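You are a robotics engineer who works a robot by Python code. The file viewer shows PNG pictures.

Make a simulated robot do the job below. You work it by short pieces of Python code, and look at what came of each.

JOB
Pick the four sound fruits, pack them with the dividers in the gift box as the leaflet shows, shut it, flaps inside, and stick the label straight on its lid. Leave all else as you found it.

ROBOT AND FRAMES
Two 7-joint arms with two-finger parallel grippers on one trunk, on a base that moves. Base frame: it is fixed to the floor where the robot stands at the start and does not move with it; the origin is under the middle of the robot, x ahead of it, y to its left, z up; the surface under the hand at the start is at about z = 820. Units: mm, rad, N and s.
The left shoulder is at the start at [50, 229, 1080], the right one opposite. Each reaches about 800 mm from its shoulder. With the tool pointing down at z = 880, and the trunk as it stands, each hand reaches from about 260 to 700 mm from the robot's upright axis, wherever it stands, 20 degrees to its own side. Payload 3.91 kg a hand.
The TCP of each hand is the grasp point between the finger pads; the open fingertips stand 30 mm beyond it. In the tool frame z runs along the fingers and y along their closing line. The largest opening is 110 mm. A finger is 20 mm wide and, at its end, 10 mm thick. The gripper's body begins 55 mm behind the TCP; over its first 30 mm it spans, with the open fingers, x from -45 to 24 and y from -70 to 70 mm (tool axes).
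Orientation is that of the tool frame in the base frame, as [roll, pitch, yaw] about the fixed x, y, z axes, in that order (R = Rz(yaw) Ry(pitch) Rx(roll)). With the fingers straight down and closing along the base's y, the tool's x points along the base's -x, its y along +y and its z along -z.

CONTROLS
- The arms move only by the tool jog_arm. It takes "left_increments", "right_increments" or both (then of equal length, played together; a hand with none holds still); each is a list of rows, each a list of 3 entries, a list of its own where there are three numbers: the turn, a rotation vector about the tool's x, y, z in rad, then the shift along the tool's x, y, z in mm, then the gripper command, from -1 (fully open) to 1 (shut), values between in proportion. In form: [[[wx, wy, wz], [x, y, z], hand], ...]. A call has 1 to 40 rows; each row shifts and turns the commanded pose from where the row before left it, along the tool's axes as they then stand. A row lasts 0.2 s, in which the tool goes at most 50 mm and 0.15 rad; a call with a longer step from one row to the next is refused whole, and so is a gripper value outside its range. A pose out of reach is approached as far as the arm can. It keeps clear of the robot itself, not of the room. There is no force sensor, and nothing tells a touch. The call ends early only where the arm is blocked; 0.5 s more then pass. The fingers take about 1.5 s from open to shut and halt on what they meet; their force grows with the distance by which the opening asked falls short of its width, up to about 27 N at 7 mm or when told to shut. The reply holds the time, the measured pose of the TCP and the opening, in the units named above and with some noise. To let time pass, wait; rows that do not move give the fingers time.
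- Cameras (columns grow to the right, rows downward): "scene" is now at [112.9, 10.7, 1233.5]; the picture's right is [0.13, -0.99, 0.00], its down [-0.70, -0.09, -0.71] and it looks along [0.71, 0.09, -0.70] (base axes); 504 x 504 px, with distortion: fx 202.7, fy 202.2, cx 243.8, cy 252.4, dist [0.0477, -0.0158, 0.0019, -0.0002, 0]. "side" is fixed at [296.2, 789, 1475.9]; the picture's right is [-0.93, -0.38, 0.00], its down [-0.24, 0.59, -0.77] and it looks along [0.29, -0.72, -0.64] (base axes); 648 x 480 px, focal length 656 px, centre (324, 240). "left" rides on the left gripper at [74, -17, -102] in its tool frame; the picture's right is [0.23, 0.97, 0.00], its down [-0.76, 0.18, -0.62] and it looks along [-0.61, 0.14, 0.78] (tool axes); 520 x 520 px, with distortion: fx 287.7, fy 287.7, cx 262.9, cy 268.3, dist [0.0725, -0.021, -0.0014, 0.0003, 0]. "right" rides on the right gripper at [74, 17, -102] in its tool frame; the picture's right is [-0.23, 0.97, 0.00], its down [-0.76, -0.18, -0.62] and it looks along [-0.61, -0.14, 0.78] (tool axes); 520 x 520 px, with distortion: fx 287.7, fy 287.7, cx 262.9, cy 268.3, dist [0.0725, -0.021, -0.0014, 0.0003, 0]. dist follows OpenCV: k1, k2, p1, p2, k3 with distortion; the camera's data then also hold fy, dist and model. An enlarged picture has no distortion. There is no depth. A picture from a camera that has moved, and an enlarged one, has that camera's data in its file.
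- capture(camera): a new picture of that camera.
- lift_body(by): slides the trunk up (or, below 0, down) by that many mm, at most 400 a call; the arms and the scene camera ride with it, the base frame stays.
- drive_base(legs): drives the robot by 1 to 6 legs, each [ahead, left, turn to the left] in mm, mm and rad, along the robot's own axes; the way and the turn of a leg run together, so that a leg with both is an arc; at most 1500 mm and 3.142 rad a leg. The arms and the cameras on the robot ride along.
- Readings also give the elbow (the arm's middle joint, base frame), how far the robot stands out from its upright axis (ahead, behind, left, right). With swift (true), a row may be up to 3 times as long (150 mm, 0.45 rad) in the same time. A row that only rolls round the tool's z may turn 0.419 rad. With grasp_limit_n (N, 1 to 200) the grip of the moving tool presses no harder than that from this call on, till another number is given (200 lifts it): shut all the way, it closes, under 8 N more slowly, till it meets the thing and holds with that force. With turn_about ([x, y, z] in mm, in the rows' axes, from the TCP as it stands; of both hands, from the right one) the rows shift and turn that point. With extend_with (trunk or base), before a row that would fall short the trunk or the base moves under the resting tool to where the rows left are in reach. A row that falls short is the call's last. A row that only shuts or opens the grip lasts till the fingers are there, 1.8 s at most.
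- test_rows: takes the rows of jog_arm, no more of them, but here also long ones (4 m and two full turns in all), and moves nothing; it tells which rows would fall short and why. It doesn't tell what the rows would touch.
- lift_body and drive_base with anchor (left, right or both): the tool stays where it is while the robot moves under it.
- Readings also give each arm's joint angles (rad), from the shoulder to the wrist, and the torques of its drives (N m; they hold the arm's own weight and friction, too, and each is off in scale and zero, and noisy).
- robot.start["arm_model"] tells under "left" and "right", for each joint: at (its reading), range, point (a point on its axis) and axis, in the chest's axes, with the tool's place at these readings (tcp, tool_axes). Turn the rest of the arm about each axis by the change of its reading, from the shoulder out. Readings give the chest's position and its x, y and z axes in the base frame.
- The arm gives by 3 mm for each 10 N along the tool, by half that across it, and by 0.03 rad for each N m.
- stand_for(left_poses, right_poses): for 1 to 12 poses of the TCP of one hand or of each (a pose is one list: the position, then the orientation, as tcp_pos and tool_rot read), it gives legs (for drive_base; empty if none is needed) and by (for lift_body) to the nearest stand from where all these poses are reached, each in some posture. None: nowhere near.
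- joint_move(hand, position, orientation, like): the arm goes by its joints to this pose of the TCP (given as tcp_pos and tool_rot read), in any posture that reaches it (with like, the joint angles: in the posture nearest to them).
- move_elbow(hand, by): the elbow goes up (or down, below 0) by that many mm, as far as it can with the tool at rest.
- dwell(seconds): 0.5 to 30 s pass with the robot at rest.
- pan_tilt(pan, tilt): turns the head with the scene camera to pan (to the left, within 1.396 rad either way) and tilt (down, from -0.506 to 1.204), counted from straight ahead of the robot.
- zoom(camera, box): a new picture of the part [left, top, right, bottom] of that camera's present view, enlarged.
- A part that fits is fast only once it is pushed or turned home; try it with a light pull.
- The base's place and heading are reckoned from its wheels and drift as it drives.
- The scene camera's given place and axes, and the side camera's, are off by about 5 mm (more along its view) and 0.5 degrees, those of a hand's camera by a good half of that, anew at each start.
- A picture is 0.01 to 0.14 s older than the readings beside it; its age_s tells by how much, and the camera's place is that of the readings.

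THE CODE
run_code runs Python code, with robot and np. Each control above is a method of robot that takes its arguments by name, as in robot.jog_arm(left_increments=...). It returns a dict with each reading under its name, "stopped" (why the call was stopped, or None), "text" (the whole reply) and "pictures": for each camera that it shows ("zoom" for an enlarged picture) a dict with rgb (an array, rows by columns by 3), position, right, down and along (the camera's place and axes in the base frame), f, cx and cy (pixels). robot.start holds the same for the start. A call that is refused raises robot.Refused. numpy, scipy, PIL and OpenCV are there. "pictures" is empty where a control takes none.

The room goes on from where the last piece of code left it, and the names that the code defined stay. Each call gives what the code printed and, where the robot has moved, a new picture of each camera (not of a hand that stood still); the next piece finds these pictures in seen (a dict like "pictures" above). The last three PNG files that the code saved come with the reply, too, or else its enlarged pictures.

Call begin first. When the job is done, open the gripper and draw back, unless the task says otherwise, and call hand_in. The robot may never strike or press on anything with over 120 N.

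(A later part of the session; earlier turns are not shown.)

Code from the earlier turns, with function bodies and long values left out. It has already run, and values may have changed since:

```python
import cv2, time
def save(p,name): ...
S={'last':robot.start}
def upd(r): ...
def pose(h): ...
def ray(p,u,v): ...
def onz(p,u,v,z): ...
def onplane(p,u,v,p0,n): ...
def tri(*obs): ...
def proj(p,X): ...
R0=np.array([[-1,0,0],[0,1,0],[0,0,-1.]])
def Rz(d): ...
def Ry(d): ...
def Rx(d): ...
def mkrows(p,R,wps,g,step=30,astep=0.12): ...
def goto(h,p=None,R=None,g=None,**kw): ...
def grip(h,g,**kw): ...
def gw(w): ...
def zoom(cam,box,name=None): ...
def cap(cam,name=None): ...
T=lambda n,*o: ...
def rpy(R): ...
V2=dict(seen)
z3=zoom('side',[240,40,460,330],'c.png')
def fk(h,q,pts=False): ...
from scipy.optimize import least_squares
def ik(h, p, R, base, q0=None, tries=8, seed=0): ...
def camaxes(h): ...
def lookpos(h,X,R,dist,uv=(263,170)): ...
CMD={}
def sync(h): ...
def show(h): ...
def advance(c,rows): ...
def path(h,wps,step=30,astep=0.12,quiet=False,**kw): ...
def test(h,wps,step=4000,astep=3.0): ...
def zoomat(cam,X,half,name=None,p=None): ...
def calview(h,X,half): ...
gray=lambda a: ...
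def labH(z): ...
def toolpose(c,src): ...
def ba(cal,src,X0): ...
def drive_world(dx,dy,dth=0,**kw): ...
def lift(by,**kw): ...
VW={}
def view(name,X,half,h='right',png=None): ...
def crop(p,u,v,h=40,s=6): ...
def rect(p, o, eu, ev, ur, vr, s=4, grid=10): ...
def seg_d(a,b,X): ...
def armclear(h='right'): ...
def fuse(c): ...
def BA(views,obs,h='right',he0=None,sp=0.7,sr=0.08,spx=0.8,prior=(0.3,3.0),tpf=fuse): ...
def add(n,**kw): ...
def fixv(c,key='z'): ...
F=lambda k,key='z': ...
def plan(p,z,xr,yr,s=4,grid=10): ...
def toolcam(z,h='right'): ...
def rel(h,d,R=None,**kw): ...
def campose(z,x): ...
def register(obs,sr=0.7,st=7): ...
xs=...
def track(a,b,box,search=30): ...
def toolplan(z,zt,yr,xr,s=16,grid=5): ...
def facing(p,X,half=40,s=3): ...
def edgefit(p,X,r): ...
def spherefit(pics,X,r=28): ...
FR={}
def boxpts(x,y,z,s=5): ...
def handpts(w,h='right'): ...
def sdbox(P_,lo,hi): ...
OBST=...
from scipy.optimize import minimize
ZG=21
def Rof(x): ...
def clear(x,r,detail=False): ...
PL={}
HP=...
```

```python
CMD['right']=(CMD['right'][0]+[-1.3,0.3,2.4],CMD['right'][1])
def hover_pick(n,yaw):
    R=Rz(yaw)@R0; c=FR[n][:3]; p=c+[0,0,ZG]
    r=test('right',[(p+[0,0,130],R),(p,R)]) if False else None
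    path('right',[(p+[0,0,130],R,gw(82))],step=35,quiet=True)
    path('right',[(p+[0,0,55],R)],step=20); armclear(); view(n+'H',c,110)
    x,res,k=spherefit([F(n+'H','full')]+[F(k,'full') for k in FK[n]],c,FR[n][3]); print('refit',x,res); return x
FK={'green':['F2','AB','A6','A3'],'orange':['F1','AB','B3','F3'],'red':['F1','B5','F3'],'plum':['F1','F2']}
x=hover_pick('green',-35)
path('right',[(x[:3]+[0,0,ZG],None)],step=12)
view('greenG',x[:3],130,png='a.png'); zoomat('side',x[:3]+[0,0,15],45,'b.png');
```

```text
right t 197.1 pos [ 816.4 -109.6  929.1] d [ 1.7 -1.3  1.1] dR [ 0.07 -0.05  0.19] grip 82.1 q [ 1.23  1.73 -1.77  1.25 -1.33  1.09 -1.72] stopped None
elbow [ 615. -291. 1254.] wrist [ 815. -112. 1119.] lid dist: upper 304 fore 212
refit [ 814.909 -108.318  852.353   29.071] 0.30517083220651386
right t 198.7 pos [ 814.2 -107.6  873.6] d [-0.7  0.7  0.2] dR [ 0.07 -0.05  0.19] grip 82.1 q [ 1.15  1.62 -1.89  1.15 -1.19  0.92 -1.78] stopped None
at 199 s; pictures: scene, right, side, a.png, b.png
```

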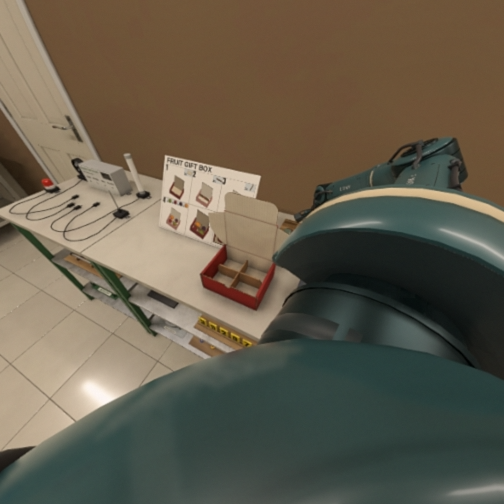

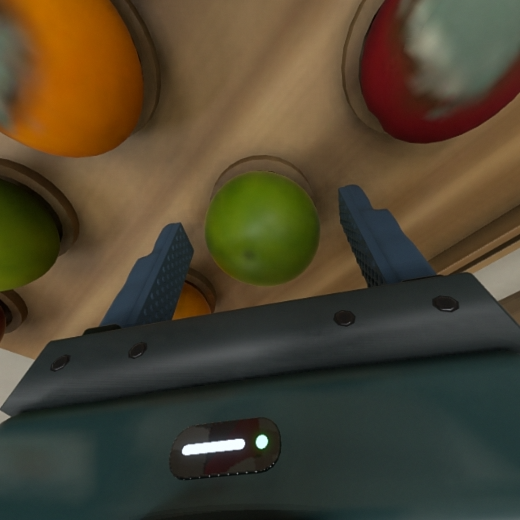

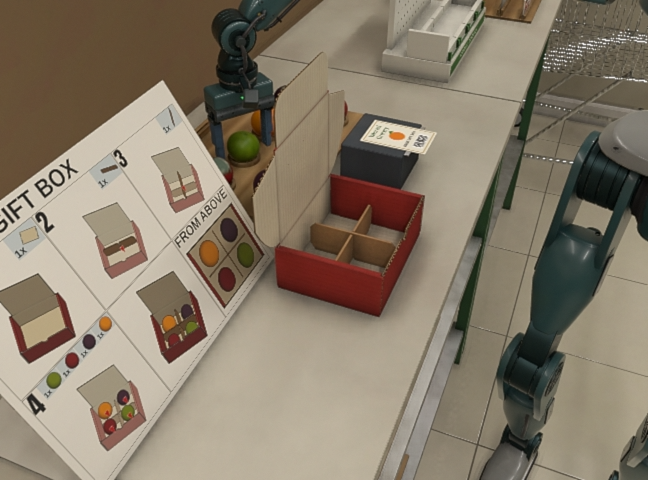

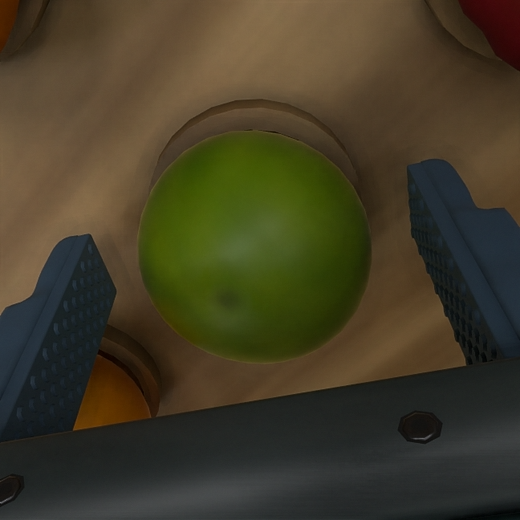

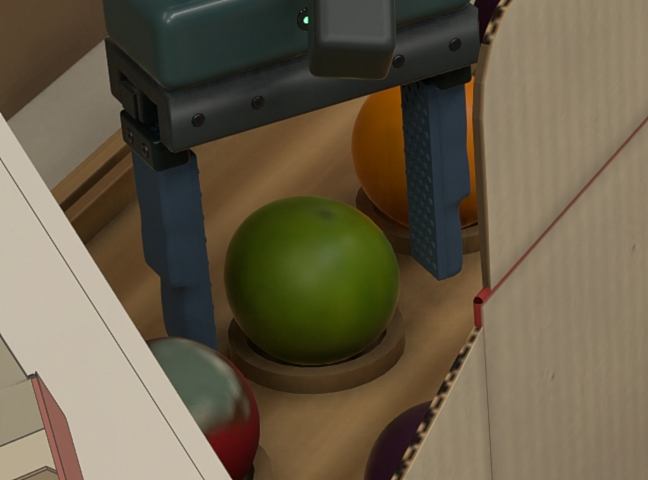

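```python
def inhand(r0,name=None):
    p=toolcam(cap('right')); x=np.array([0,0,ZG],float)
    for it in range(3):
        e=edgefit(p,x,r0); s=least_squares(lambda x:np.linalg.norm(np.cross(x-p['position'],e),axis=1)-r0,x,loss='cauchy',f_scale=0.4); x=s.x
    print('in hand',x); return x
grip('right',1,grasp_limit_n=10); upd(robot.dwell(seconds=0.5))
rel('right',[0,0,30],step=8); ih=inhand(29.07)
rel('right',[0,0,100],step=20); ih=inhand(29.07)
zoomat('side',CMD['right'][0]+[0,0,-20],40,'a.png');
```

```text
right t 201.2 pos [ 814.2 -107.5  873.4] d [-0.7  0.8  0. ] dR [ 0.07 -0.05  0.19] grip 55.9 q [ 1.15  1.62 -1.89  1.15 -1.19  0.92 -1.78] stopped None
right t 202.9 pos [ 815.1 -107.5  904.2] d [0.2 0.8 0.8] dR [ 0.17 -0.12  0.02] grip 55.8 q [ 1.18  1.68 -1.81  1.2  -1.27  1.   -1.75] stopped None
in hand [-0.655  0.16  23.228]
right t 204.3 pos [ 812.8 -108.1 1003.5] d [-2.1  0.2  0.1] dR [ 0.1  -0.21  0.02] grip 55.8 q [ 1.26  1.82 -1.54  1.34 -1.43  1.32 -1.68] stopped None
in hand [ 0.187  0.596 22.118]
at 204 s; pictures: scene, right, side, a.png
```

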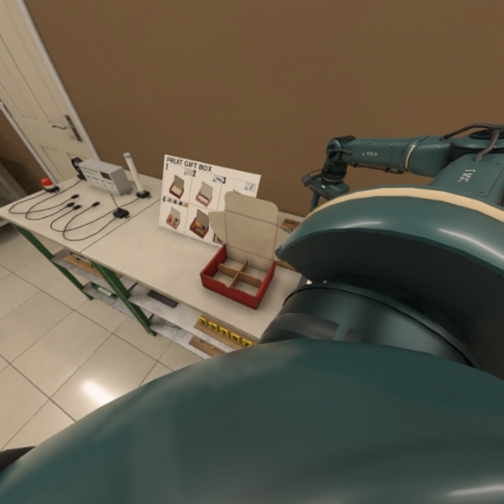

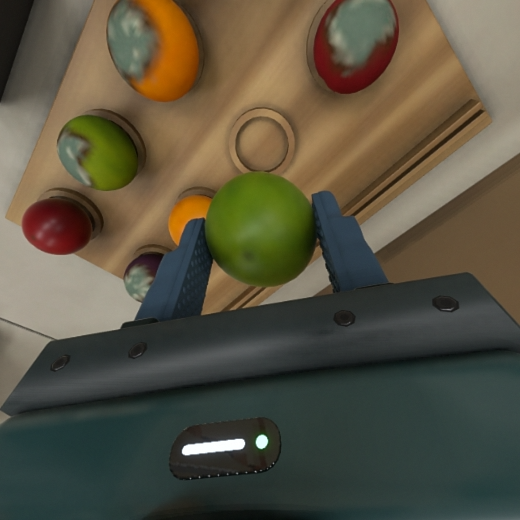

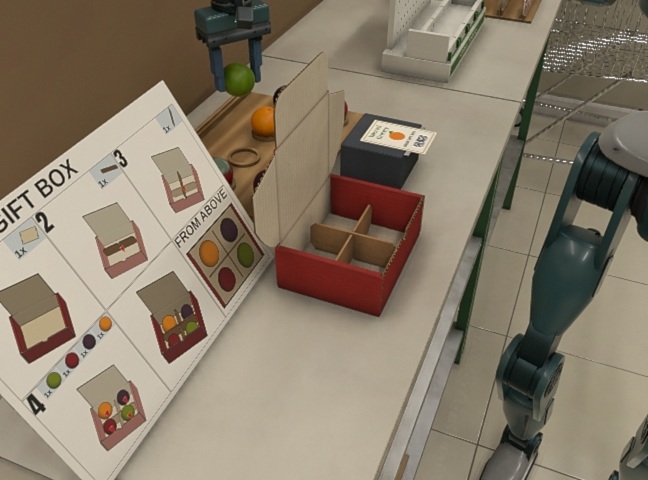

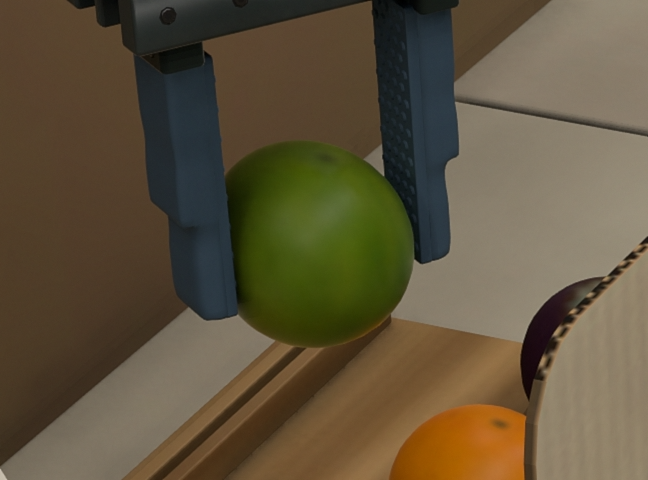

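```python
def carry(n,sg,ih):
    x=PL[n,sg]; R=Rz(-0.5)@Rof(x); c=np.array([x[0],x[1],823+FR[n][3]]); p=c-R@ih
    wps=[([720,-200,1110],Rz(-35)@R0),([575,-190,1140],Rz(-35)@R0),([515,p[1],1120],R),(p+[0,0,130],R),(p+[0,0,78],R)]
    r=test('right',wps+[(p,R)])
    if 'every row' not in r['text']: return None
    path('right',wps[:4],step=25); path('right',wps[4:],step=13); armclear()
    view(n+'P',c,150,png='a.png'); return p,R
tgt=carry('green',1,np.array([0,0.3,22]))
save(plan(F('greenP','full'),873,(450,630),(-40,110),4.5),'b.png')
```

```text
every row is in reach
right t 210.3 pos [ 501.1   25.1 1002.1] d [-0.4 -0.7 -2. ] dR [ 0.01  0.03 -0.01] grip 55.9 q [ 0.83  1.56 -1.04  2.28 -1.7   1.44 -0.44] stopped None
right t 211.5 pos [501.7  25.4 950.9] d [ 0.2 -0.4 -1.2] dR [ 0.02 -0.05  0.05] grip 55.8 q [ 0.74  1.5  -1.11  2.22 -1.84  1.32 -0.42] stopped None
elbow [ 628. -232. 1224.] wrist [ 500.   27. 1140.] lid dist: upper 249 fore 105
at 211 s; pictures: scene, right, side, a.png, b.png
```

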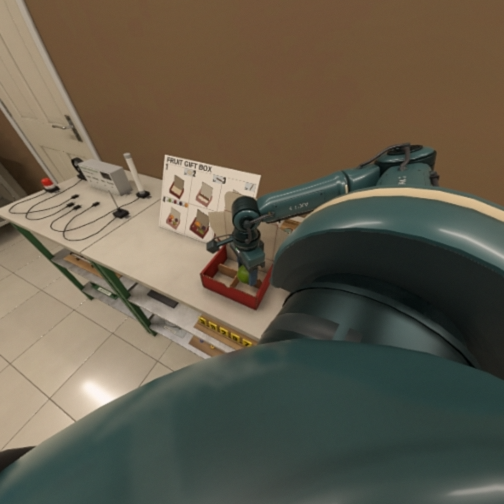

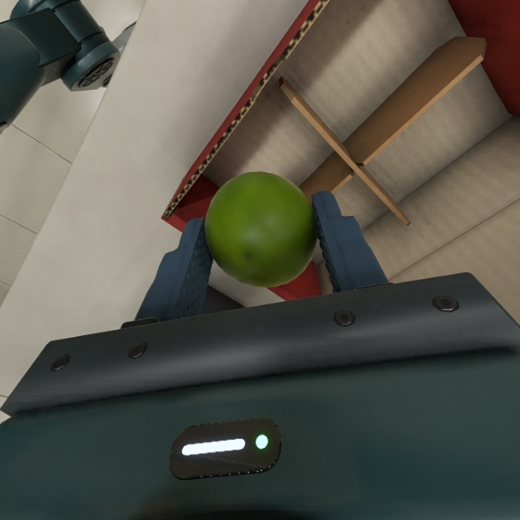

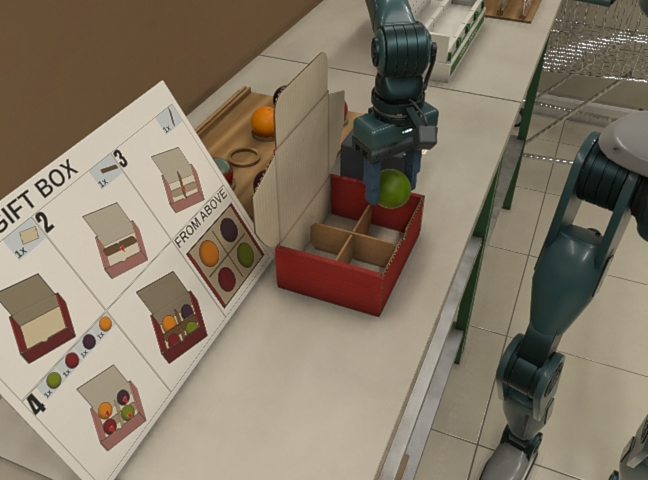

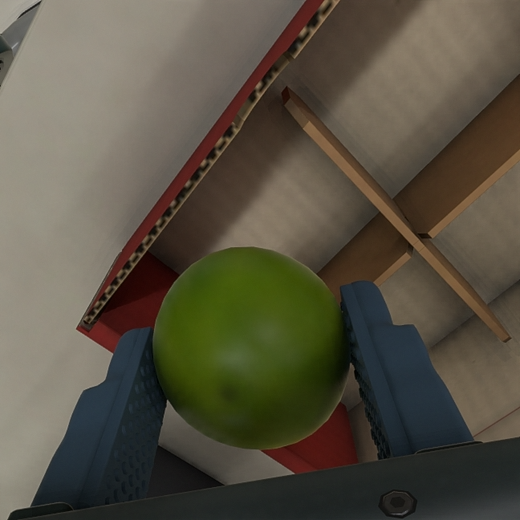

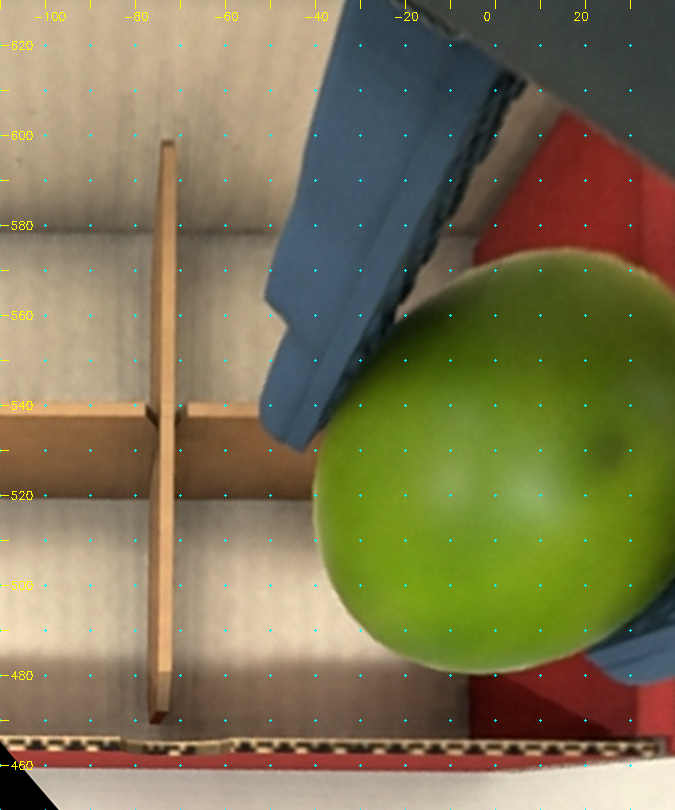

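```python
def tq(h='right'): return np.array(S['last'][h+'_joint torques'])
def touchdown(h='right',step=1.3,n=8,thr=1.0,d=(0,0,-1)):
    t0=tq(h)
    for i in range(n):
        r=rel(h,np.array(d)*step,quiet=True); dt=tq(h)-t0
        print(CMD[h][0].round(1),r[h+'_tcp_pos'],dt[:4].round(2))
        if np.linalg.norm(dt[:4])>thr: return True
    return False
p,R=tgt; p=p+[-0.5,0.3,0]
path('right',[(p+[0,0,45],R)],step=12,quiet=True); print(tq()); path('right',[(p+[0,0,6],R)],step=6); print(tq())
touchdown()
view('greenD',p+[0,0,-20],170,png='a.png'); zoomat('side',[530,60,870],55,'b.png'); zoomat('scene',[530,60,870],42,'c.png');
```

```text
[ 5.56  6.92  5.49  2.45  0.04 -0.12  0.02]
right t 214.2 pos [500.2  26.4 878.3] d [-0.8  0.3 -1.8] dR [ 0.09  0.05 -0.01] grip 55.8 q [ 0.62  1.4  -1.2   2.1  -2.    1.19 -0.4 ] stopped None
[ 5.46  6.48  5.12  2.33 -0.03 -0.16  0.05]
[501.   26.1 878.8] [500.1, 26.4, 877.9] [-0.18  0.06  0.06 -0.07]
[501.   26.1 877.5] [501.9, 26.0, 877.2] [0.05 0.81 0.18 0.15]
[501.   26.1 876.2] [499.7, 27.1, 875.1] [0.06 0.23 0.05 0.21]
[501.   26.1 874.9] [500.6, 26.0, 873.6] [-0.01  0.14  0.14  0.09]
[501.   26.1 873.6] [501.5, 25.7, 873.0] [-0.02  0.16  0.17  0.12]
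[501.   26.1 872.3] [501.6, 25.5, 871.1] [ 0.04  0.03  0.03 -0.1 ]
[501.   26.1 871. ] [501.7, 25.5, 870.8] [-0.05  0.14  0.06  0.04]
[501.   26.1 869.7] [501.1, 27.0, 869.1] [-0.52 -0.31 -0.22 -0.28]
at 218 s; pictures: scene, right, side, a.png, b.png, c.png
```

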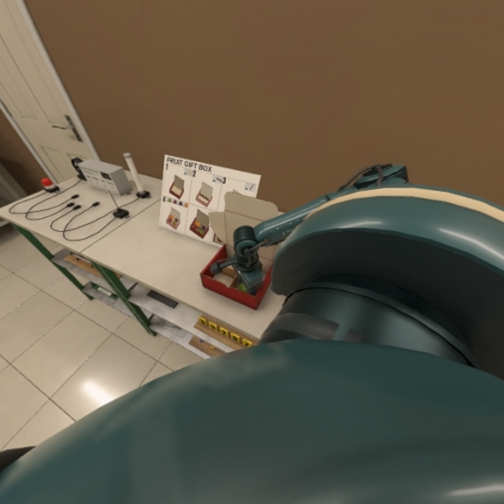

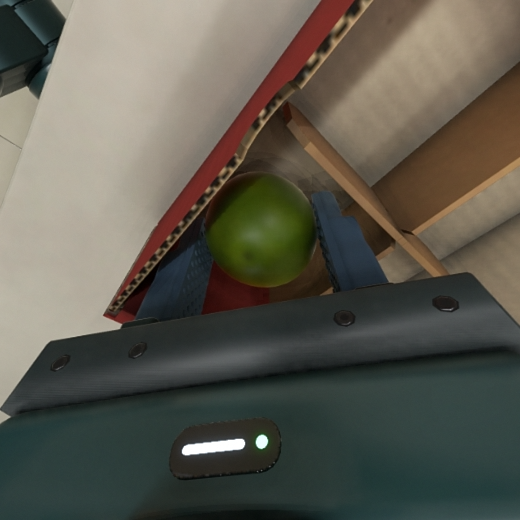

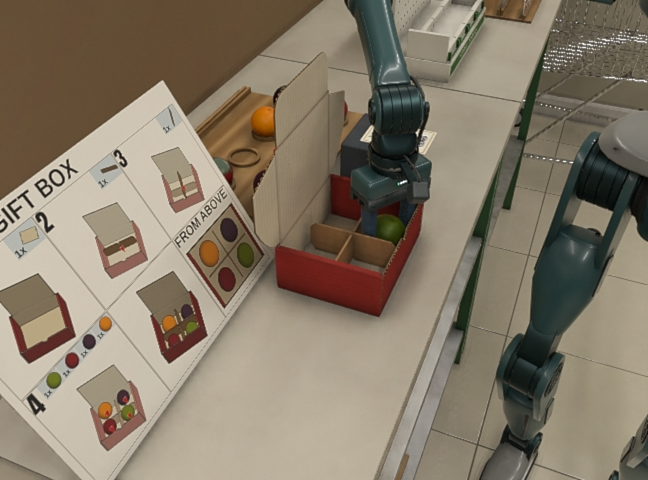

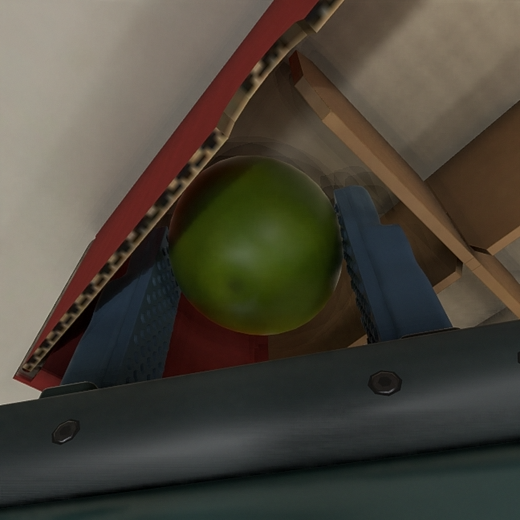

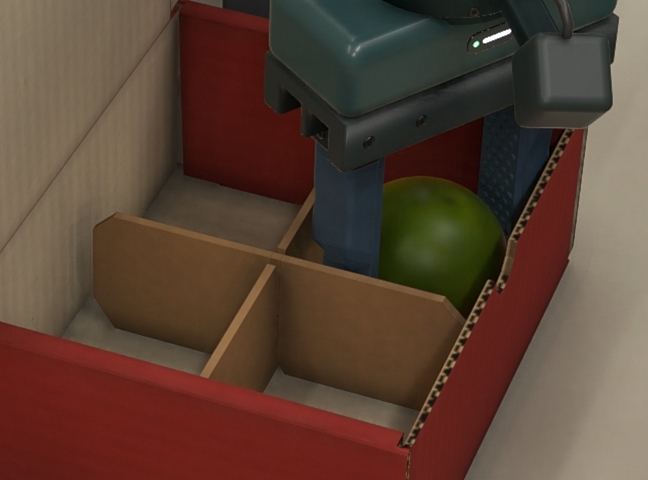

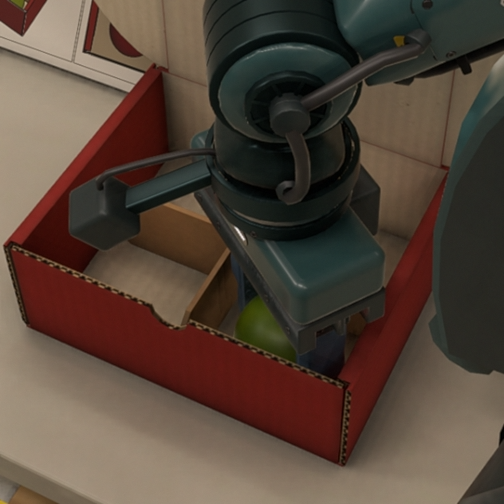

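```python
touchdown(n=1,step=1.0)
def release(extra=5.5):
    w=S['last']['right_grip_width']; grip('right',gw(w+extra)); upd(robot.dwell(seconds=0.5))
    z=CMD['right'][1][:,2]; rel('right',-z*35,step=7,quiet=True); rel('right',[0,0,60],step=15)
release()
view('greenE',[520,50,860],170,png='a.png'); zoomat('side',[530,60,870],55,'b.png');
```

```text
[501.   26.1 868.7] [501.0, 27.0, 869.1] [-0.51 -0.08 -0.63  0.89]
right t 218.8 pos [501.4  25.7 866.7] d [ 0.4 -0.4 -2. ] dR [ 0.08 -0.16 -0.07] grip 61.8 q [ 0.6   1.38 -1.21  2.08 -2.02  1.17 -0.4 ] stopped None
right t 221.8 pos [500.   27.1 965. ] d [-1.   0.2  1.3] dR [ 0.18 -0.23 -0.06] grip 61.8 q [ 0.73  1.52 -1.07  2.24 -1.81  1.35 -0.42] stopped None
at 222 s; pictures: scene, right, side, a.png, b.png
```

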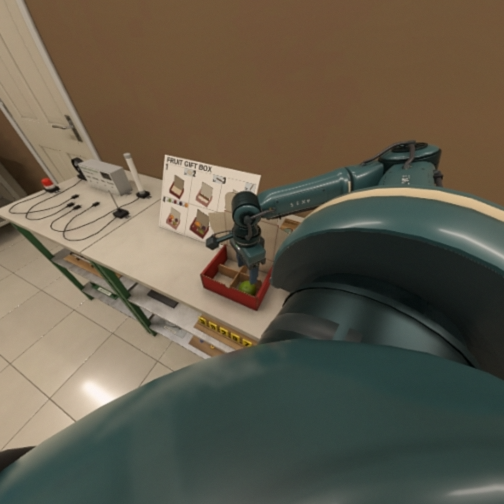

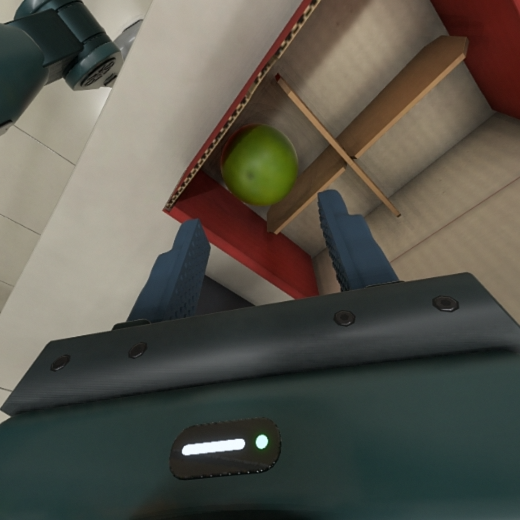

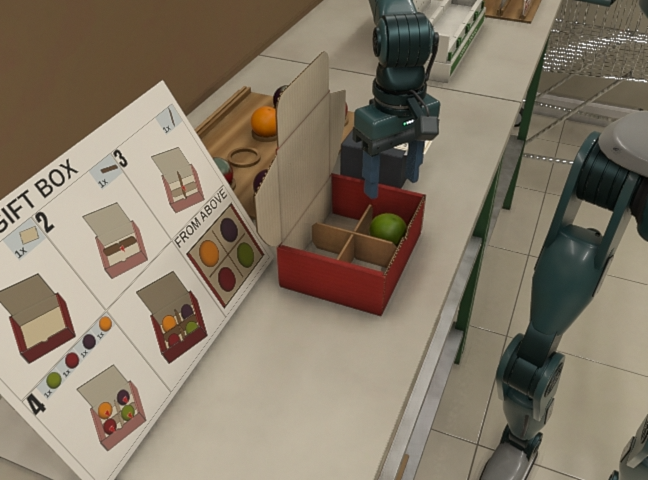

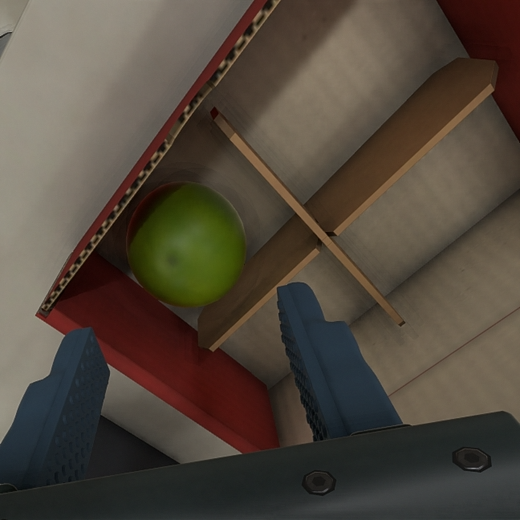

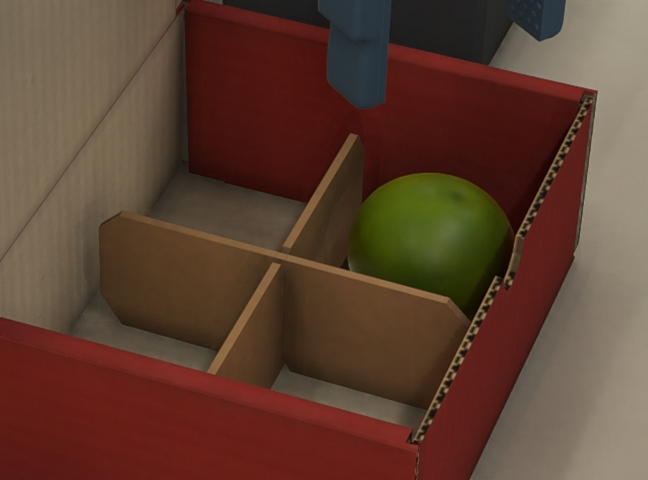

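```python
SB=[255,150,445,325]
def sidebox(name=None):
    z=campose(zoom('side',SB),xs); im=plan(z,893,(445,635),(-45,195),4)
    if name: save(im,name)
    return z
zb=sidebox('a.png')
save(plan(campose(z3,xs),893,(445,635),(-45,195),4),'b.png')
save(plan(F('greenE','full'),873,(450,630),(-40,180),4.3),'c.png')
```

```text
at 222 s; pictures: a.png, b.png, c.png
```

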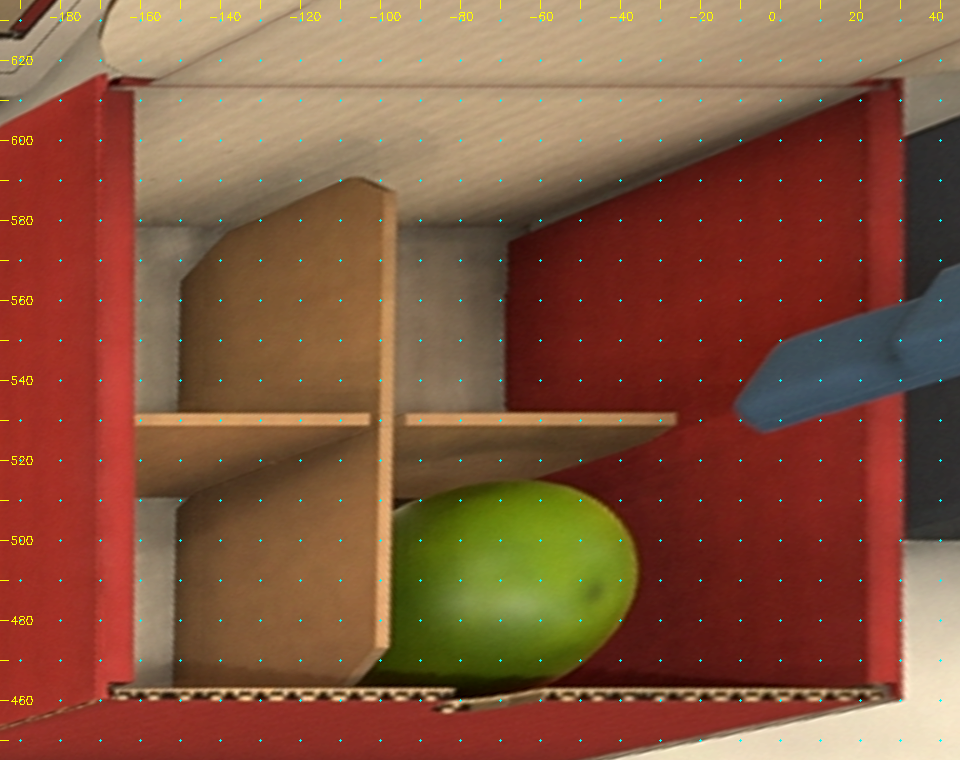

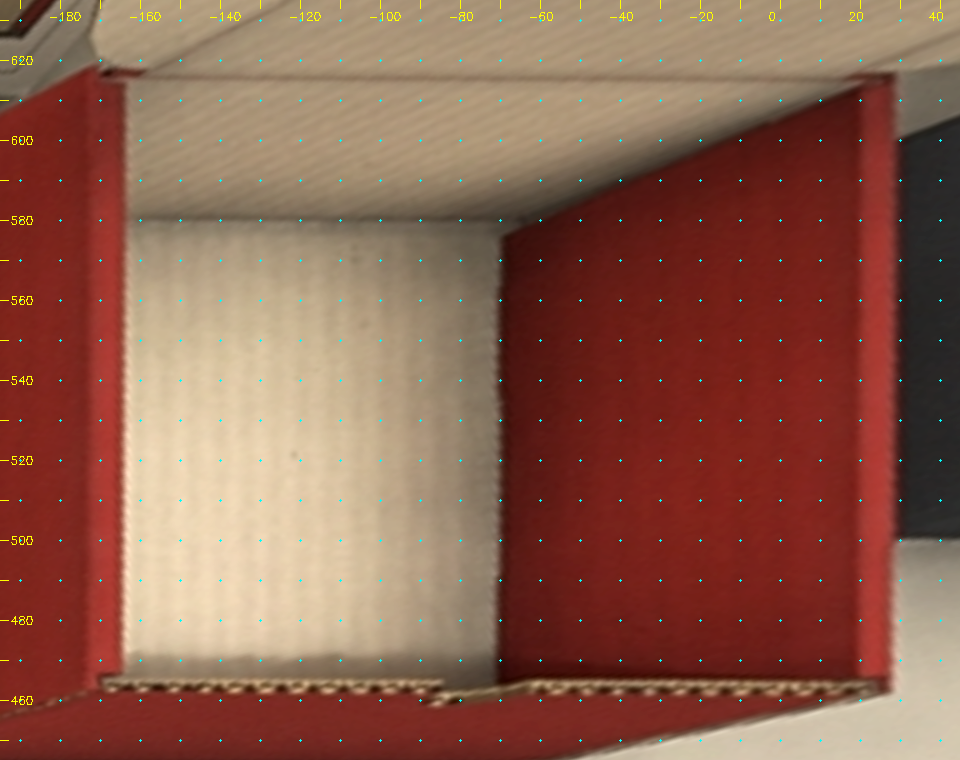

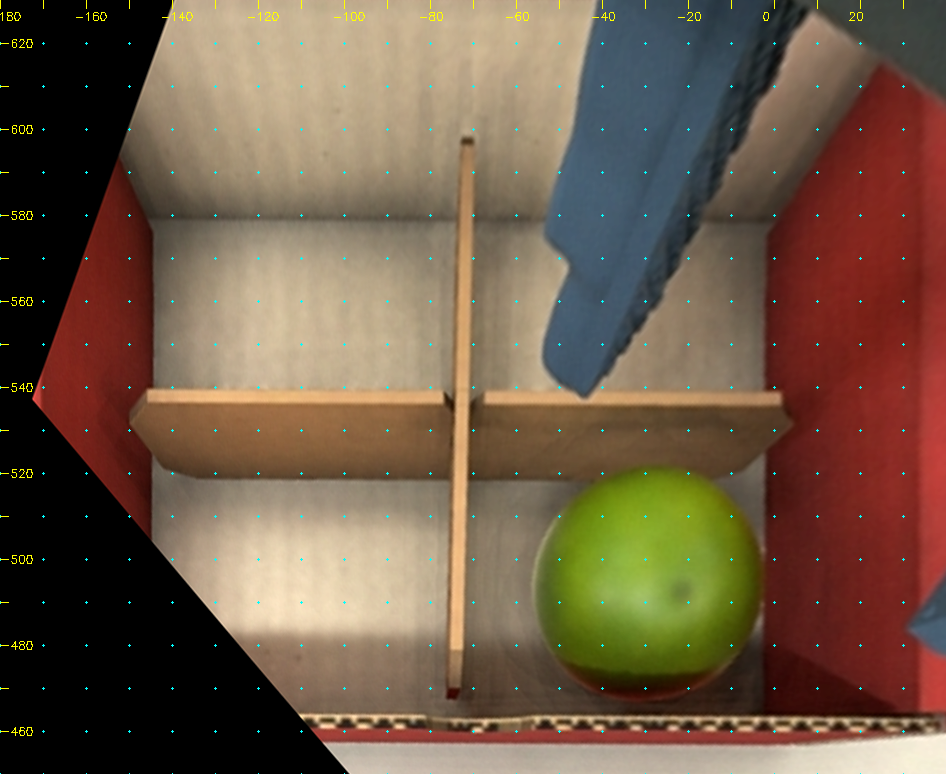

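```python
def back_to_tray():
    p=CMD['right'][0]
    path('right',[([515,p[1],1120],Rz(-35)@R0),([575,-190,1140],Rz(-35)@R0),([720,-220,1100],Rz(-35)@R0)],step=35)
def pick(n,yaw):
    x=hover_pick(n,yaw); FR[n]=x
    path('right',[(x[:3]+[0,0,ZG],None)],step=12)
    view(n+'G',x[:3],130,png='a.png')
    grip('right',1,grasp_limit_n=10); upd(robot.dwell(seconds=0.5))
    rel('right',[0,0,30],step=8,quiet=True); rel('right',[0,0,100],step=20); return inhand(x[3])
back_to_tray(); ih=pick('red',-35)
zoomat('side',CMD['right'][0]+[0,0,-20],40,'b.png');
```

```text
right t 225.8 pos [ 720.2 -218.1 1100. ] d [0.2 1.9 0. ] dR [-0.25 -0.1   0.02] grip 61.8 q [ 1.38  2.33 -1.4   1.83 -1.44  1.57 -1.66] stopped None
right t 228.4 pos [ 713.3 -296.8  930.9] d [-0.7  0.3  1.3] dR [-0.3  -0.07 -0.04] grip 81.7 q [ 1.53  2.4  -1.98  1.74 -1.62  1.14 -1.84] stopped None
elbow [ 491. -454. 1246.] wrist [ 713. -297. 1119.] lid dist: upper 375 fore 262
refit [ 713.358 -297.692  852.62    27.199] 0.6201183872764684
right t 229.9 pos [ 711.2 -298.4  873.7] d [-2.2 -0.7  0.1] dR [-0.25 -0.1   0.19] grip 81.7 q [ 1.65  2.35 -2.19  1.64 -1.68  1.02 -1.84] stopped None
right t 232.4 pos [ 712.7 -295.9  873.9] d [-0.7  1.8  0.3] dR [-0.23 -0.26 -0.04] grip 52.4 q [ 1.65  2.35 -2.19  1.64 -1.68  1.01 -1.84] stopped None
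right t 236.0 pos [ 713.5 -297.7 1005.3] d [ 0.1 -0.   1.7] dR [-0.23 -0.4   0.07] grip 51.0 q [ 1.46  2.47 -1.76  1.81 -1.55  1.29 -1.85] stopped None
in hand [-1.566  0.407 21.743]
at 236 s; pictures: scene, right, side, a.png, b.png
```

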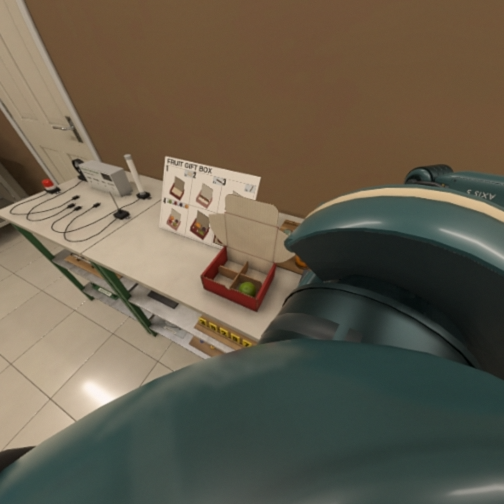

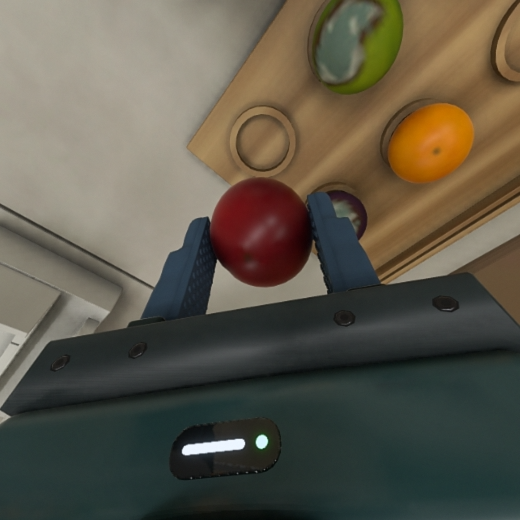

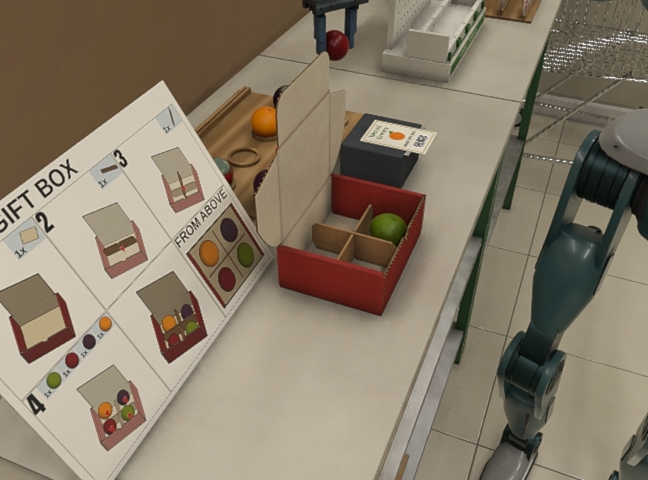

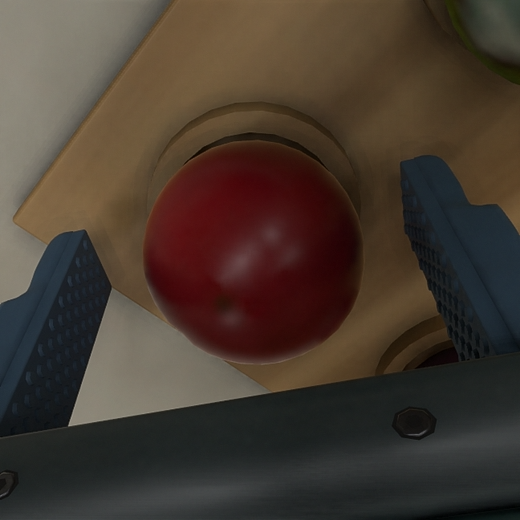

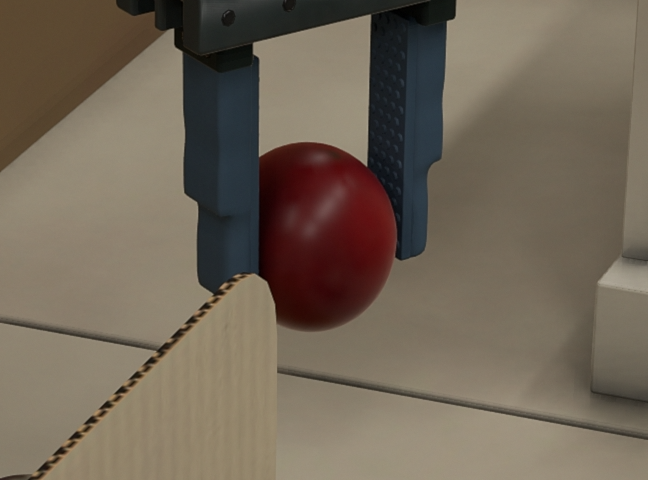

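```python
PL['red',1]=np.array([500.3,117.8,-35.5,0,0.5])
tgt=carry('red',1,np.array([0,0.3,22]))
p,R=tgt
save(plan(F('redP','full'),873,(450,630),(30,190),4.3),'b.png')
path('right',[(p+[0,0,45],R)],step=12,quiet=True); print(tq()); path('right',[(p+[0,0,3],R)],step=6); print(tq())
touchdown(n=5,thr=0.7)
view('redD',p+[0,0,-20],170,png='a.png'); zoomat('side',[530,80,870],55,'c.png');
```

```text
every row is in reach
right t 242.5 pos [ 499.5  118.4 1002.6] d [-0.6  1.   0.4] dR [-0.06 -0.32 -0.07] grip 51.0 q [ 0.91  1.23 -1.01  2.   -1.79  1.59 -0.45] stopped None
right t 243.7 pos [500.3 116.9 948.8] d [ 0.2 -0.5 -1.4] dR [-0.24 -0.18 -0.07] grip 51.0 q [ 0.84  1.21 -1.09  1.95 -1.88  1.46 -0.46] stopped None
elbow [ 618. -158. 1176.] wrist [ 499.  115. 1139.] lid dist: upper 163 fore 79
[ 8.19  5.89  6.54  2.61  0.05 -0.12  0.  ]
right t 246.6 pos [499.2 117.9 874. ] d [-0.9  0.5 -1.2] dR [-0.17 -0.09 -0.13] grip 51.0 q [ 0.74  1.13 -1.16  1.82 -1.99  1.31 -0.48] stopped None
[ 8.5   5.98  6.07  2.98 -0.04 -0.16  0.03]
[500.1 117.4 873.9] [498.9, 117.0, 873.0] [-0.06 -0.74 -0.04 -0.35]
at 247 s; pictures: scene, right, side, b.png, a.png, c.png
```

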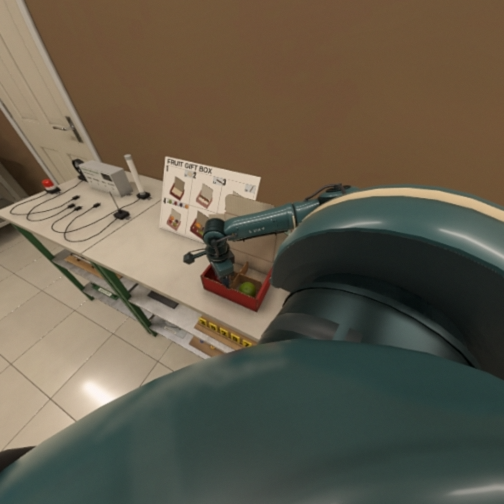

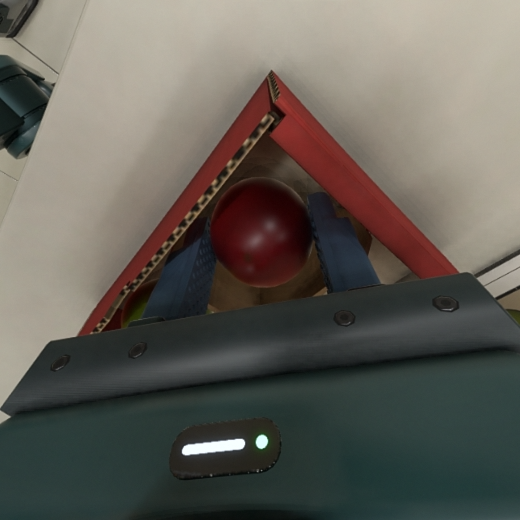

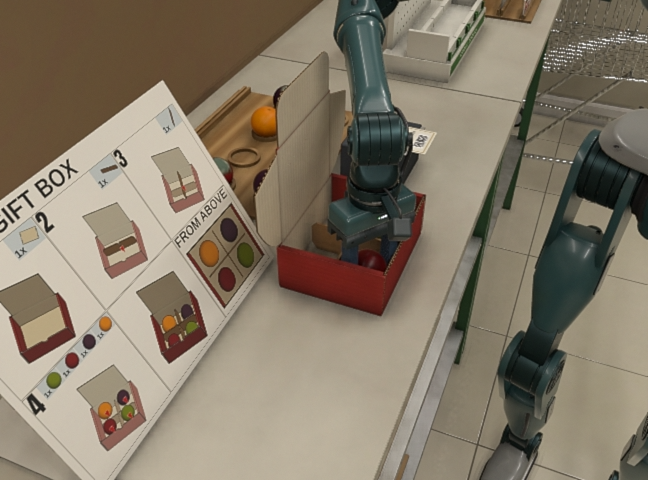

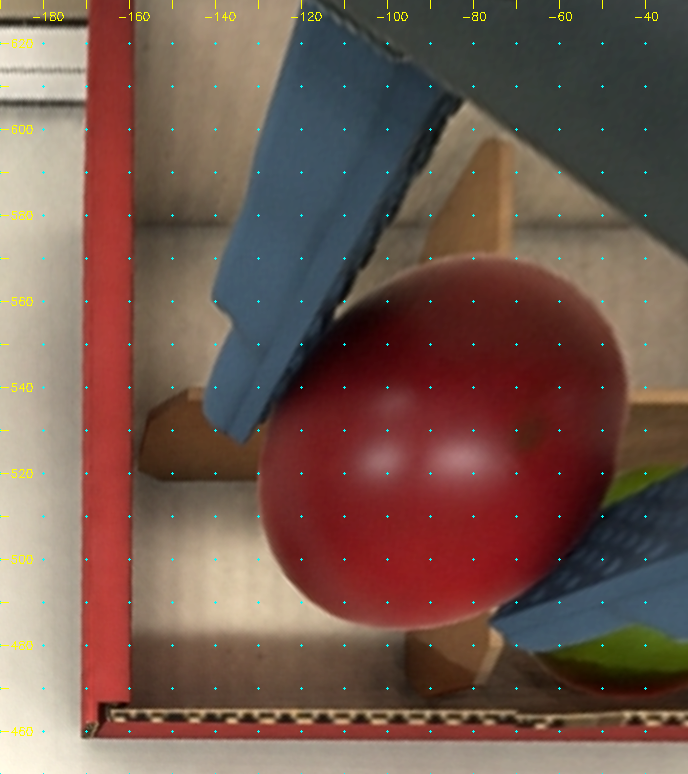

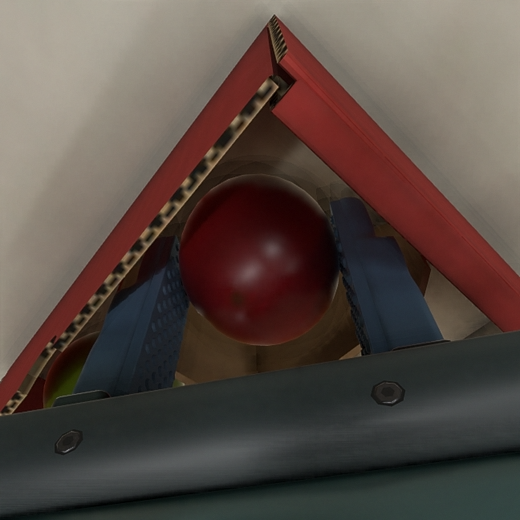

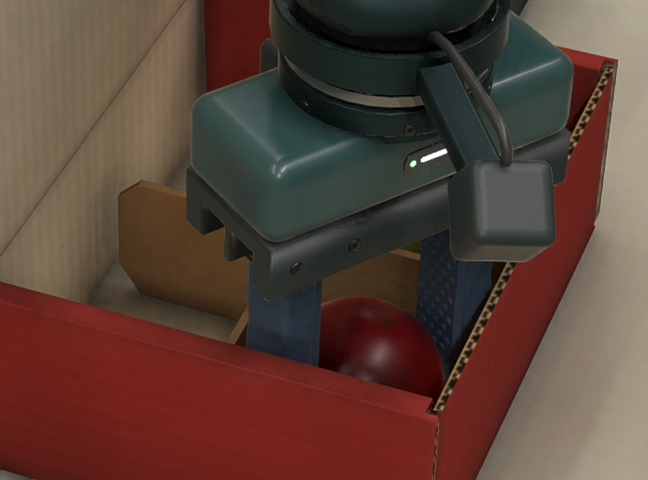

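```python
def touchdown(h='right',step=1.2,n=8,thr=0.4,d=(0,0,-1)):
    t0=tq(h)
    for i in range(n):
        r=rel(h,np.array(d)*step,quiet=True); dt=tq(h)-t0
        print(CMD[h][0].round(1),r[h+'_tcp_pos'],dt[:4].round(2))
        if -(dt[0]+dt[2])/2>thr: return True
    return False
touchdown(n=4); armclear()
release(4.5)
view('redE',[520,90,860],170,png='a.png'); zb=sidebox('b.png')
```

```text
[500.1 117.4 872.7] [500.1, 117.7, 870.5] [ 0.09  0.15  0.02 -0.2 ]
[500.1 117.4 871.5] [500.1, 117.7, 870.4] [-0.22 -0.13  0.05 -0.23]
[500.1 117.4 870.3] [500.9, 116.6, 868.7] [-0.05 -0.03  0.06 -0.22]
[500.1 117.4 869.1] [500.9, 116.7, 868.6] [-0.4  -0.29 -0.66 -0.38]
elbow [ 607. -150. 1146.] wrist [ 498.  116. 1058.] lid dist: upper 144 fore 61
right t 249.9 pos [500.4 116.6 868.9] d [ 0.3 -0.8 -0.2] dR [ 0.15 -0.04 -0.07] grip 55.4 q [ 0.72  1.13 -1.16  1.82 -2.    1.29 -0.49] stopped None
right t 253.0 pos [498.  118.7 964.2] d [-2.1  1.6  0.1] dR [ 0.24 -0.11 -0.08] grip 55.4 q [ 0.85  1.22 -1.06  1.97 -1.86  1.49 -0.46] stopped None
at 253 s; pictures: scene, right, side, a.png, b.png
```

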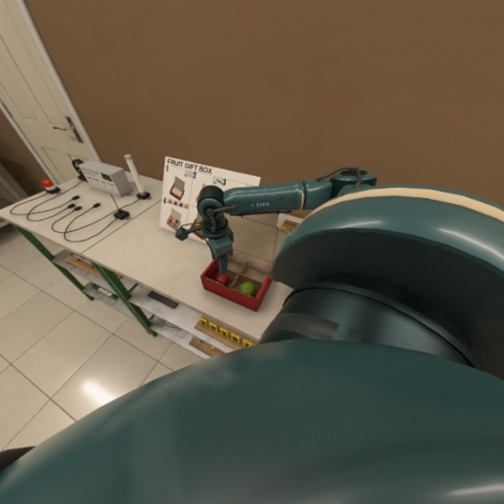

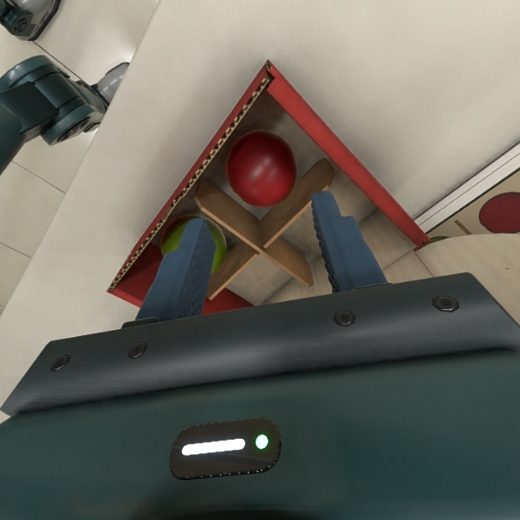

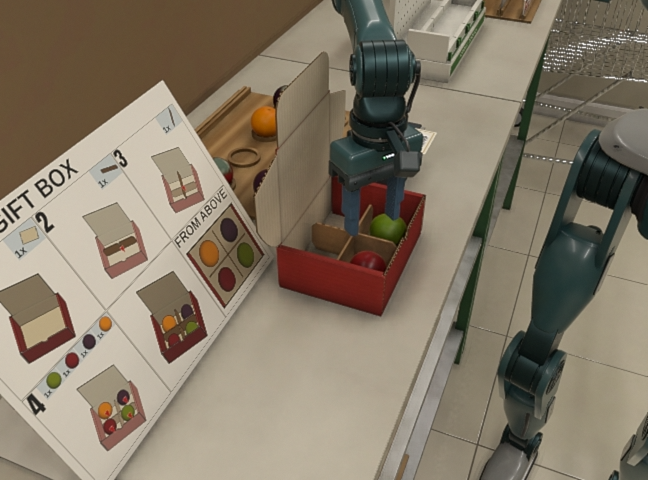

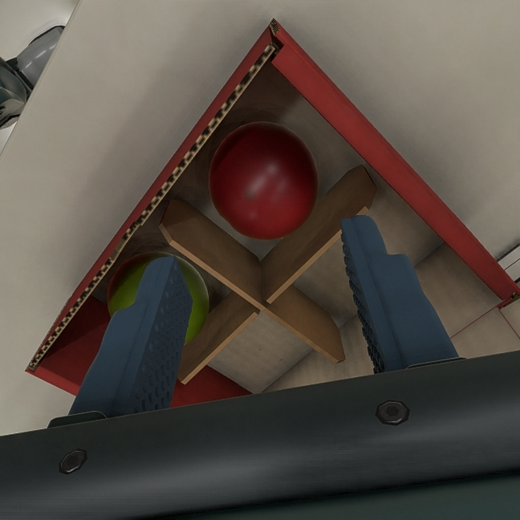

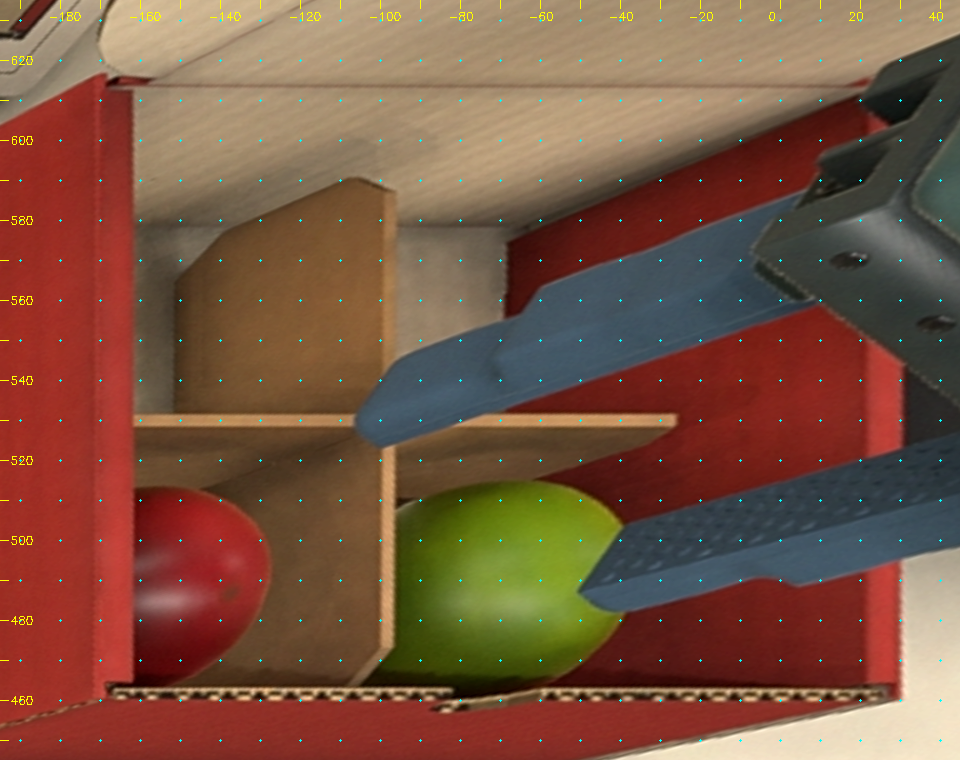

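```python
back_to_tray()
FR['plum']=np.array([713.8,-14.5,856,28.])
RPl=Rz(-165)@R0
r=test('right',[([730,-170,1080],Rz(-100)@R0),([725,-120,1060],RPl),([714,-14.5,1007],RPl),([714,-14.5,877],RPl)])
if 'every row' in r['text']:
    path('right',[([730,-170,1080],Rz(-100)@R0),([725,-120,1060],RPl)])
    x=hover_pick('plum',-165); save(VW['plumH']['z'],'a.png')
```

```text
right t 257.4 pos [ 720.7 -219.5 1101.7] d [0.7 0.5 1.7] dR [-0.15  0.04  0.36] grip 55.4 q [ 1.31  2.33 -1.39  1.83 -1.4   1.52 -1.68] stopped None
every row is in reach
right t 261.9 pos [ 726.3 -120.2 1060. ] d [ 1.3 -0.2  0. ] dR [-0.2  -0.05 -0.05] grip 55.4 q [ 1.16  2.06 -1.38  1.8  -1.42  1.37  0.83] stopped None
right t 264.5 pos [713.  -15.4 933.9] d [-0.8 -0.9  1.9] dR [-0.2  -0.05 -0.05] grip 82.3 q [ 0.98  1.66 -1.45  1.61 -1.54  1.1   1.04] stopped None
elbow [ 622. -268. 1259.] wrist [ 715.  -16. 1123.] lid dist: upper 291 fore 98
refit [715.052 -12.508 852.19   28.626] 0.4649413765152808
at 264 s; pictures: scene, right, side, a.png
```

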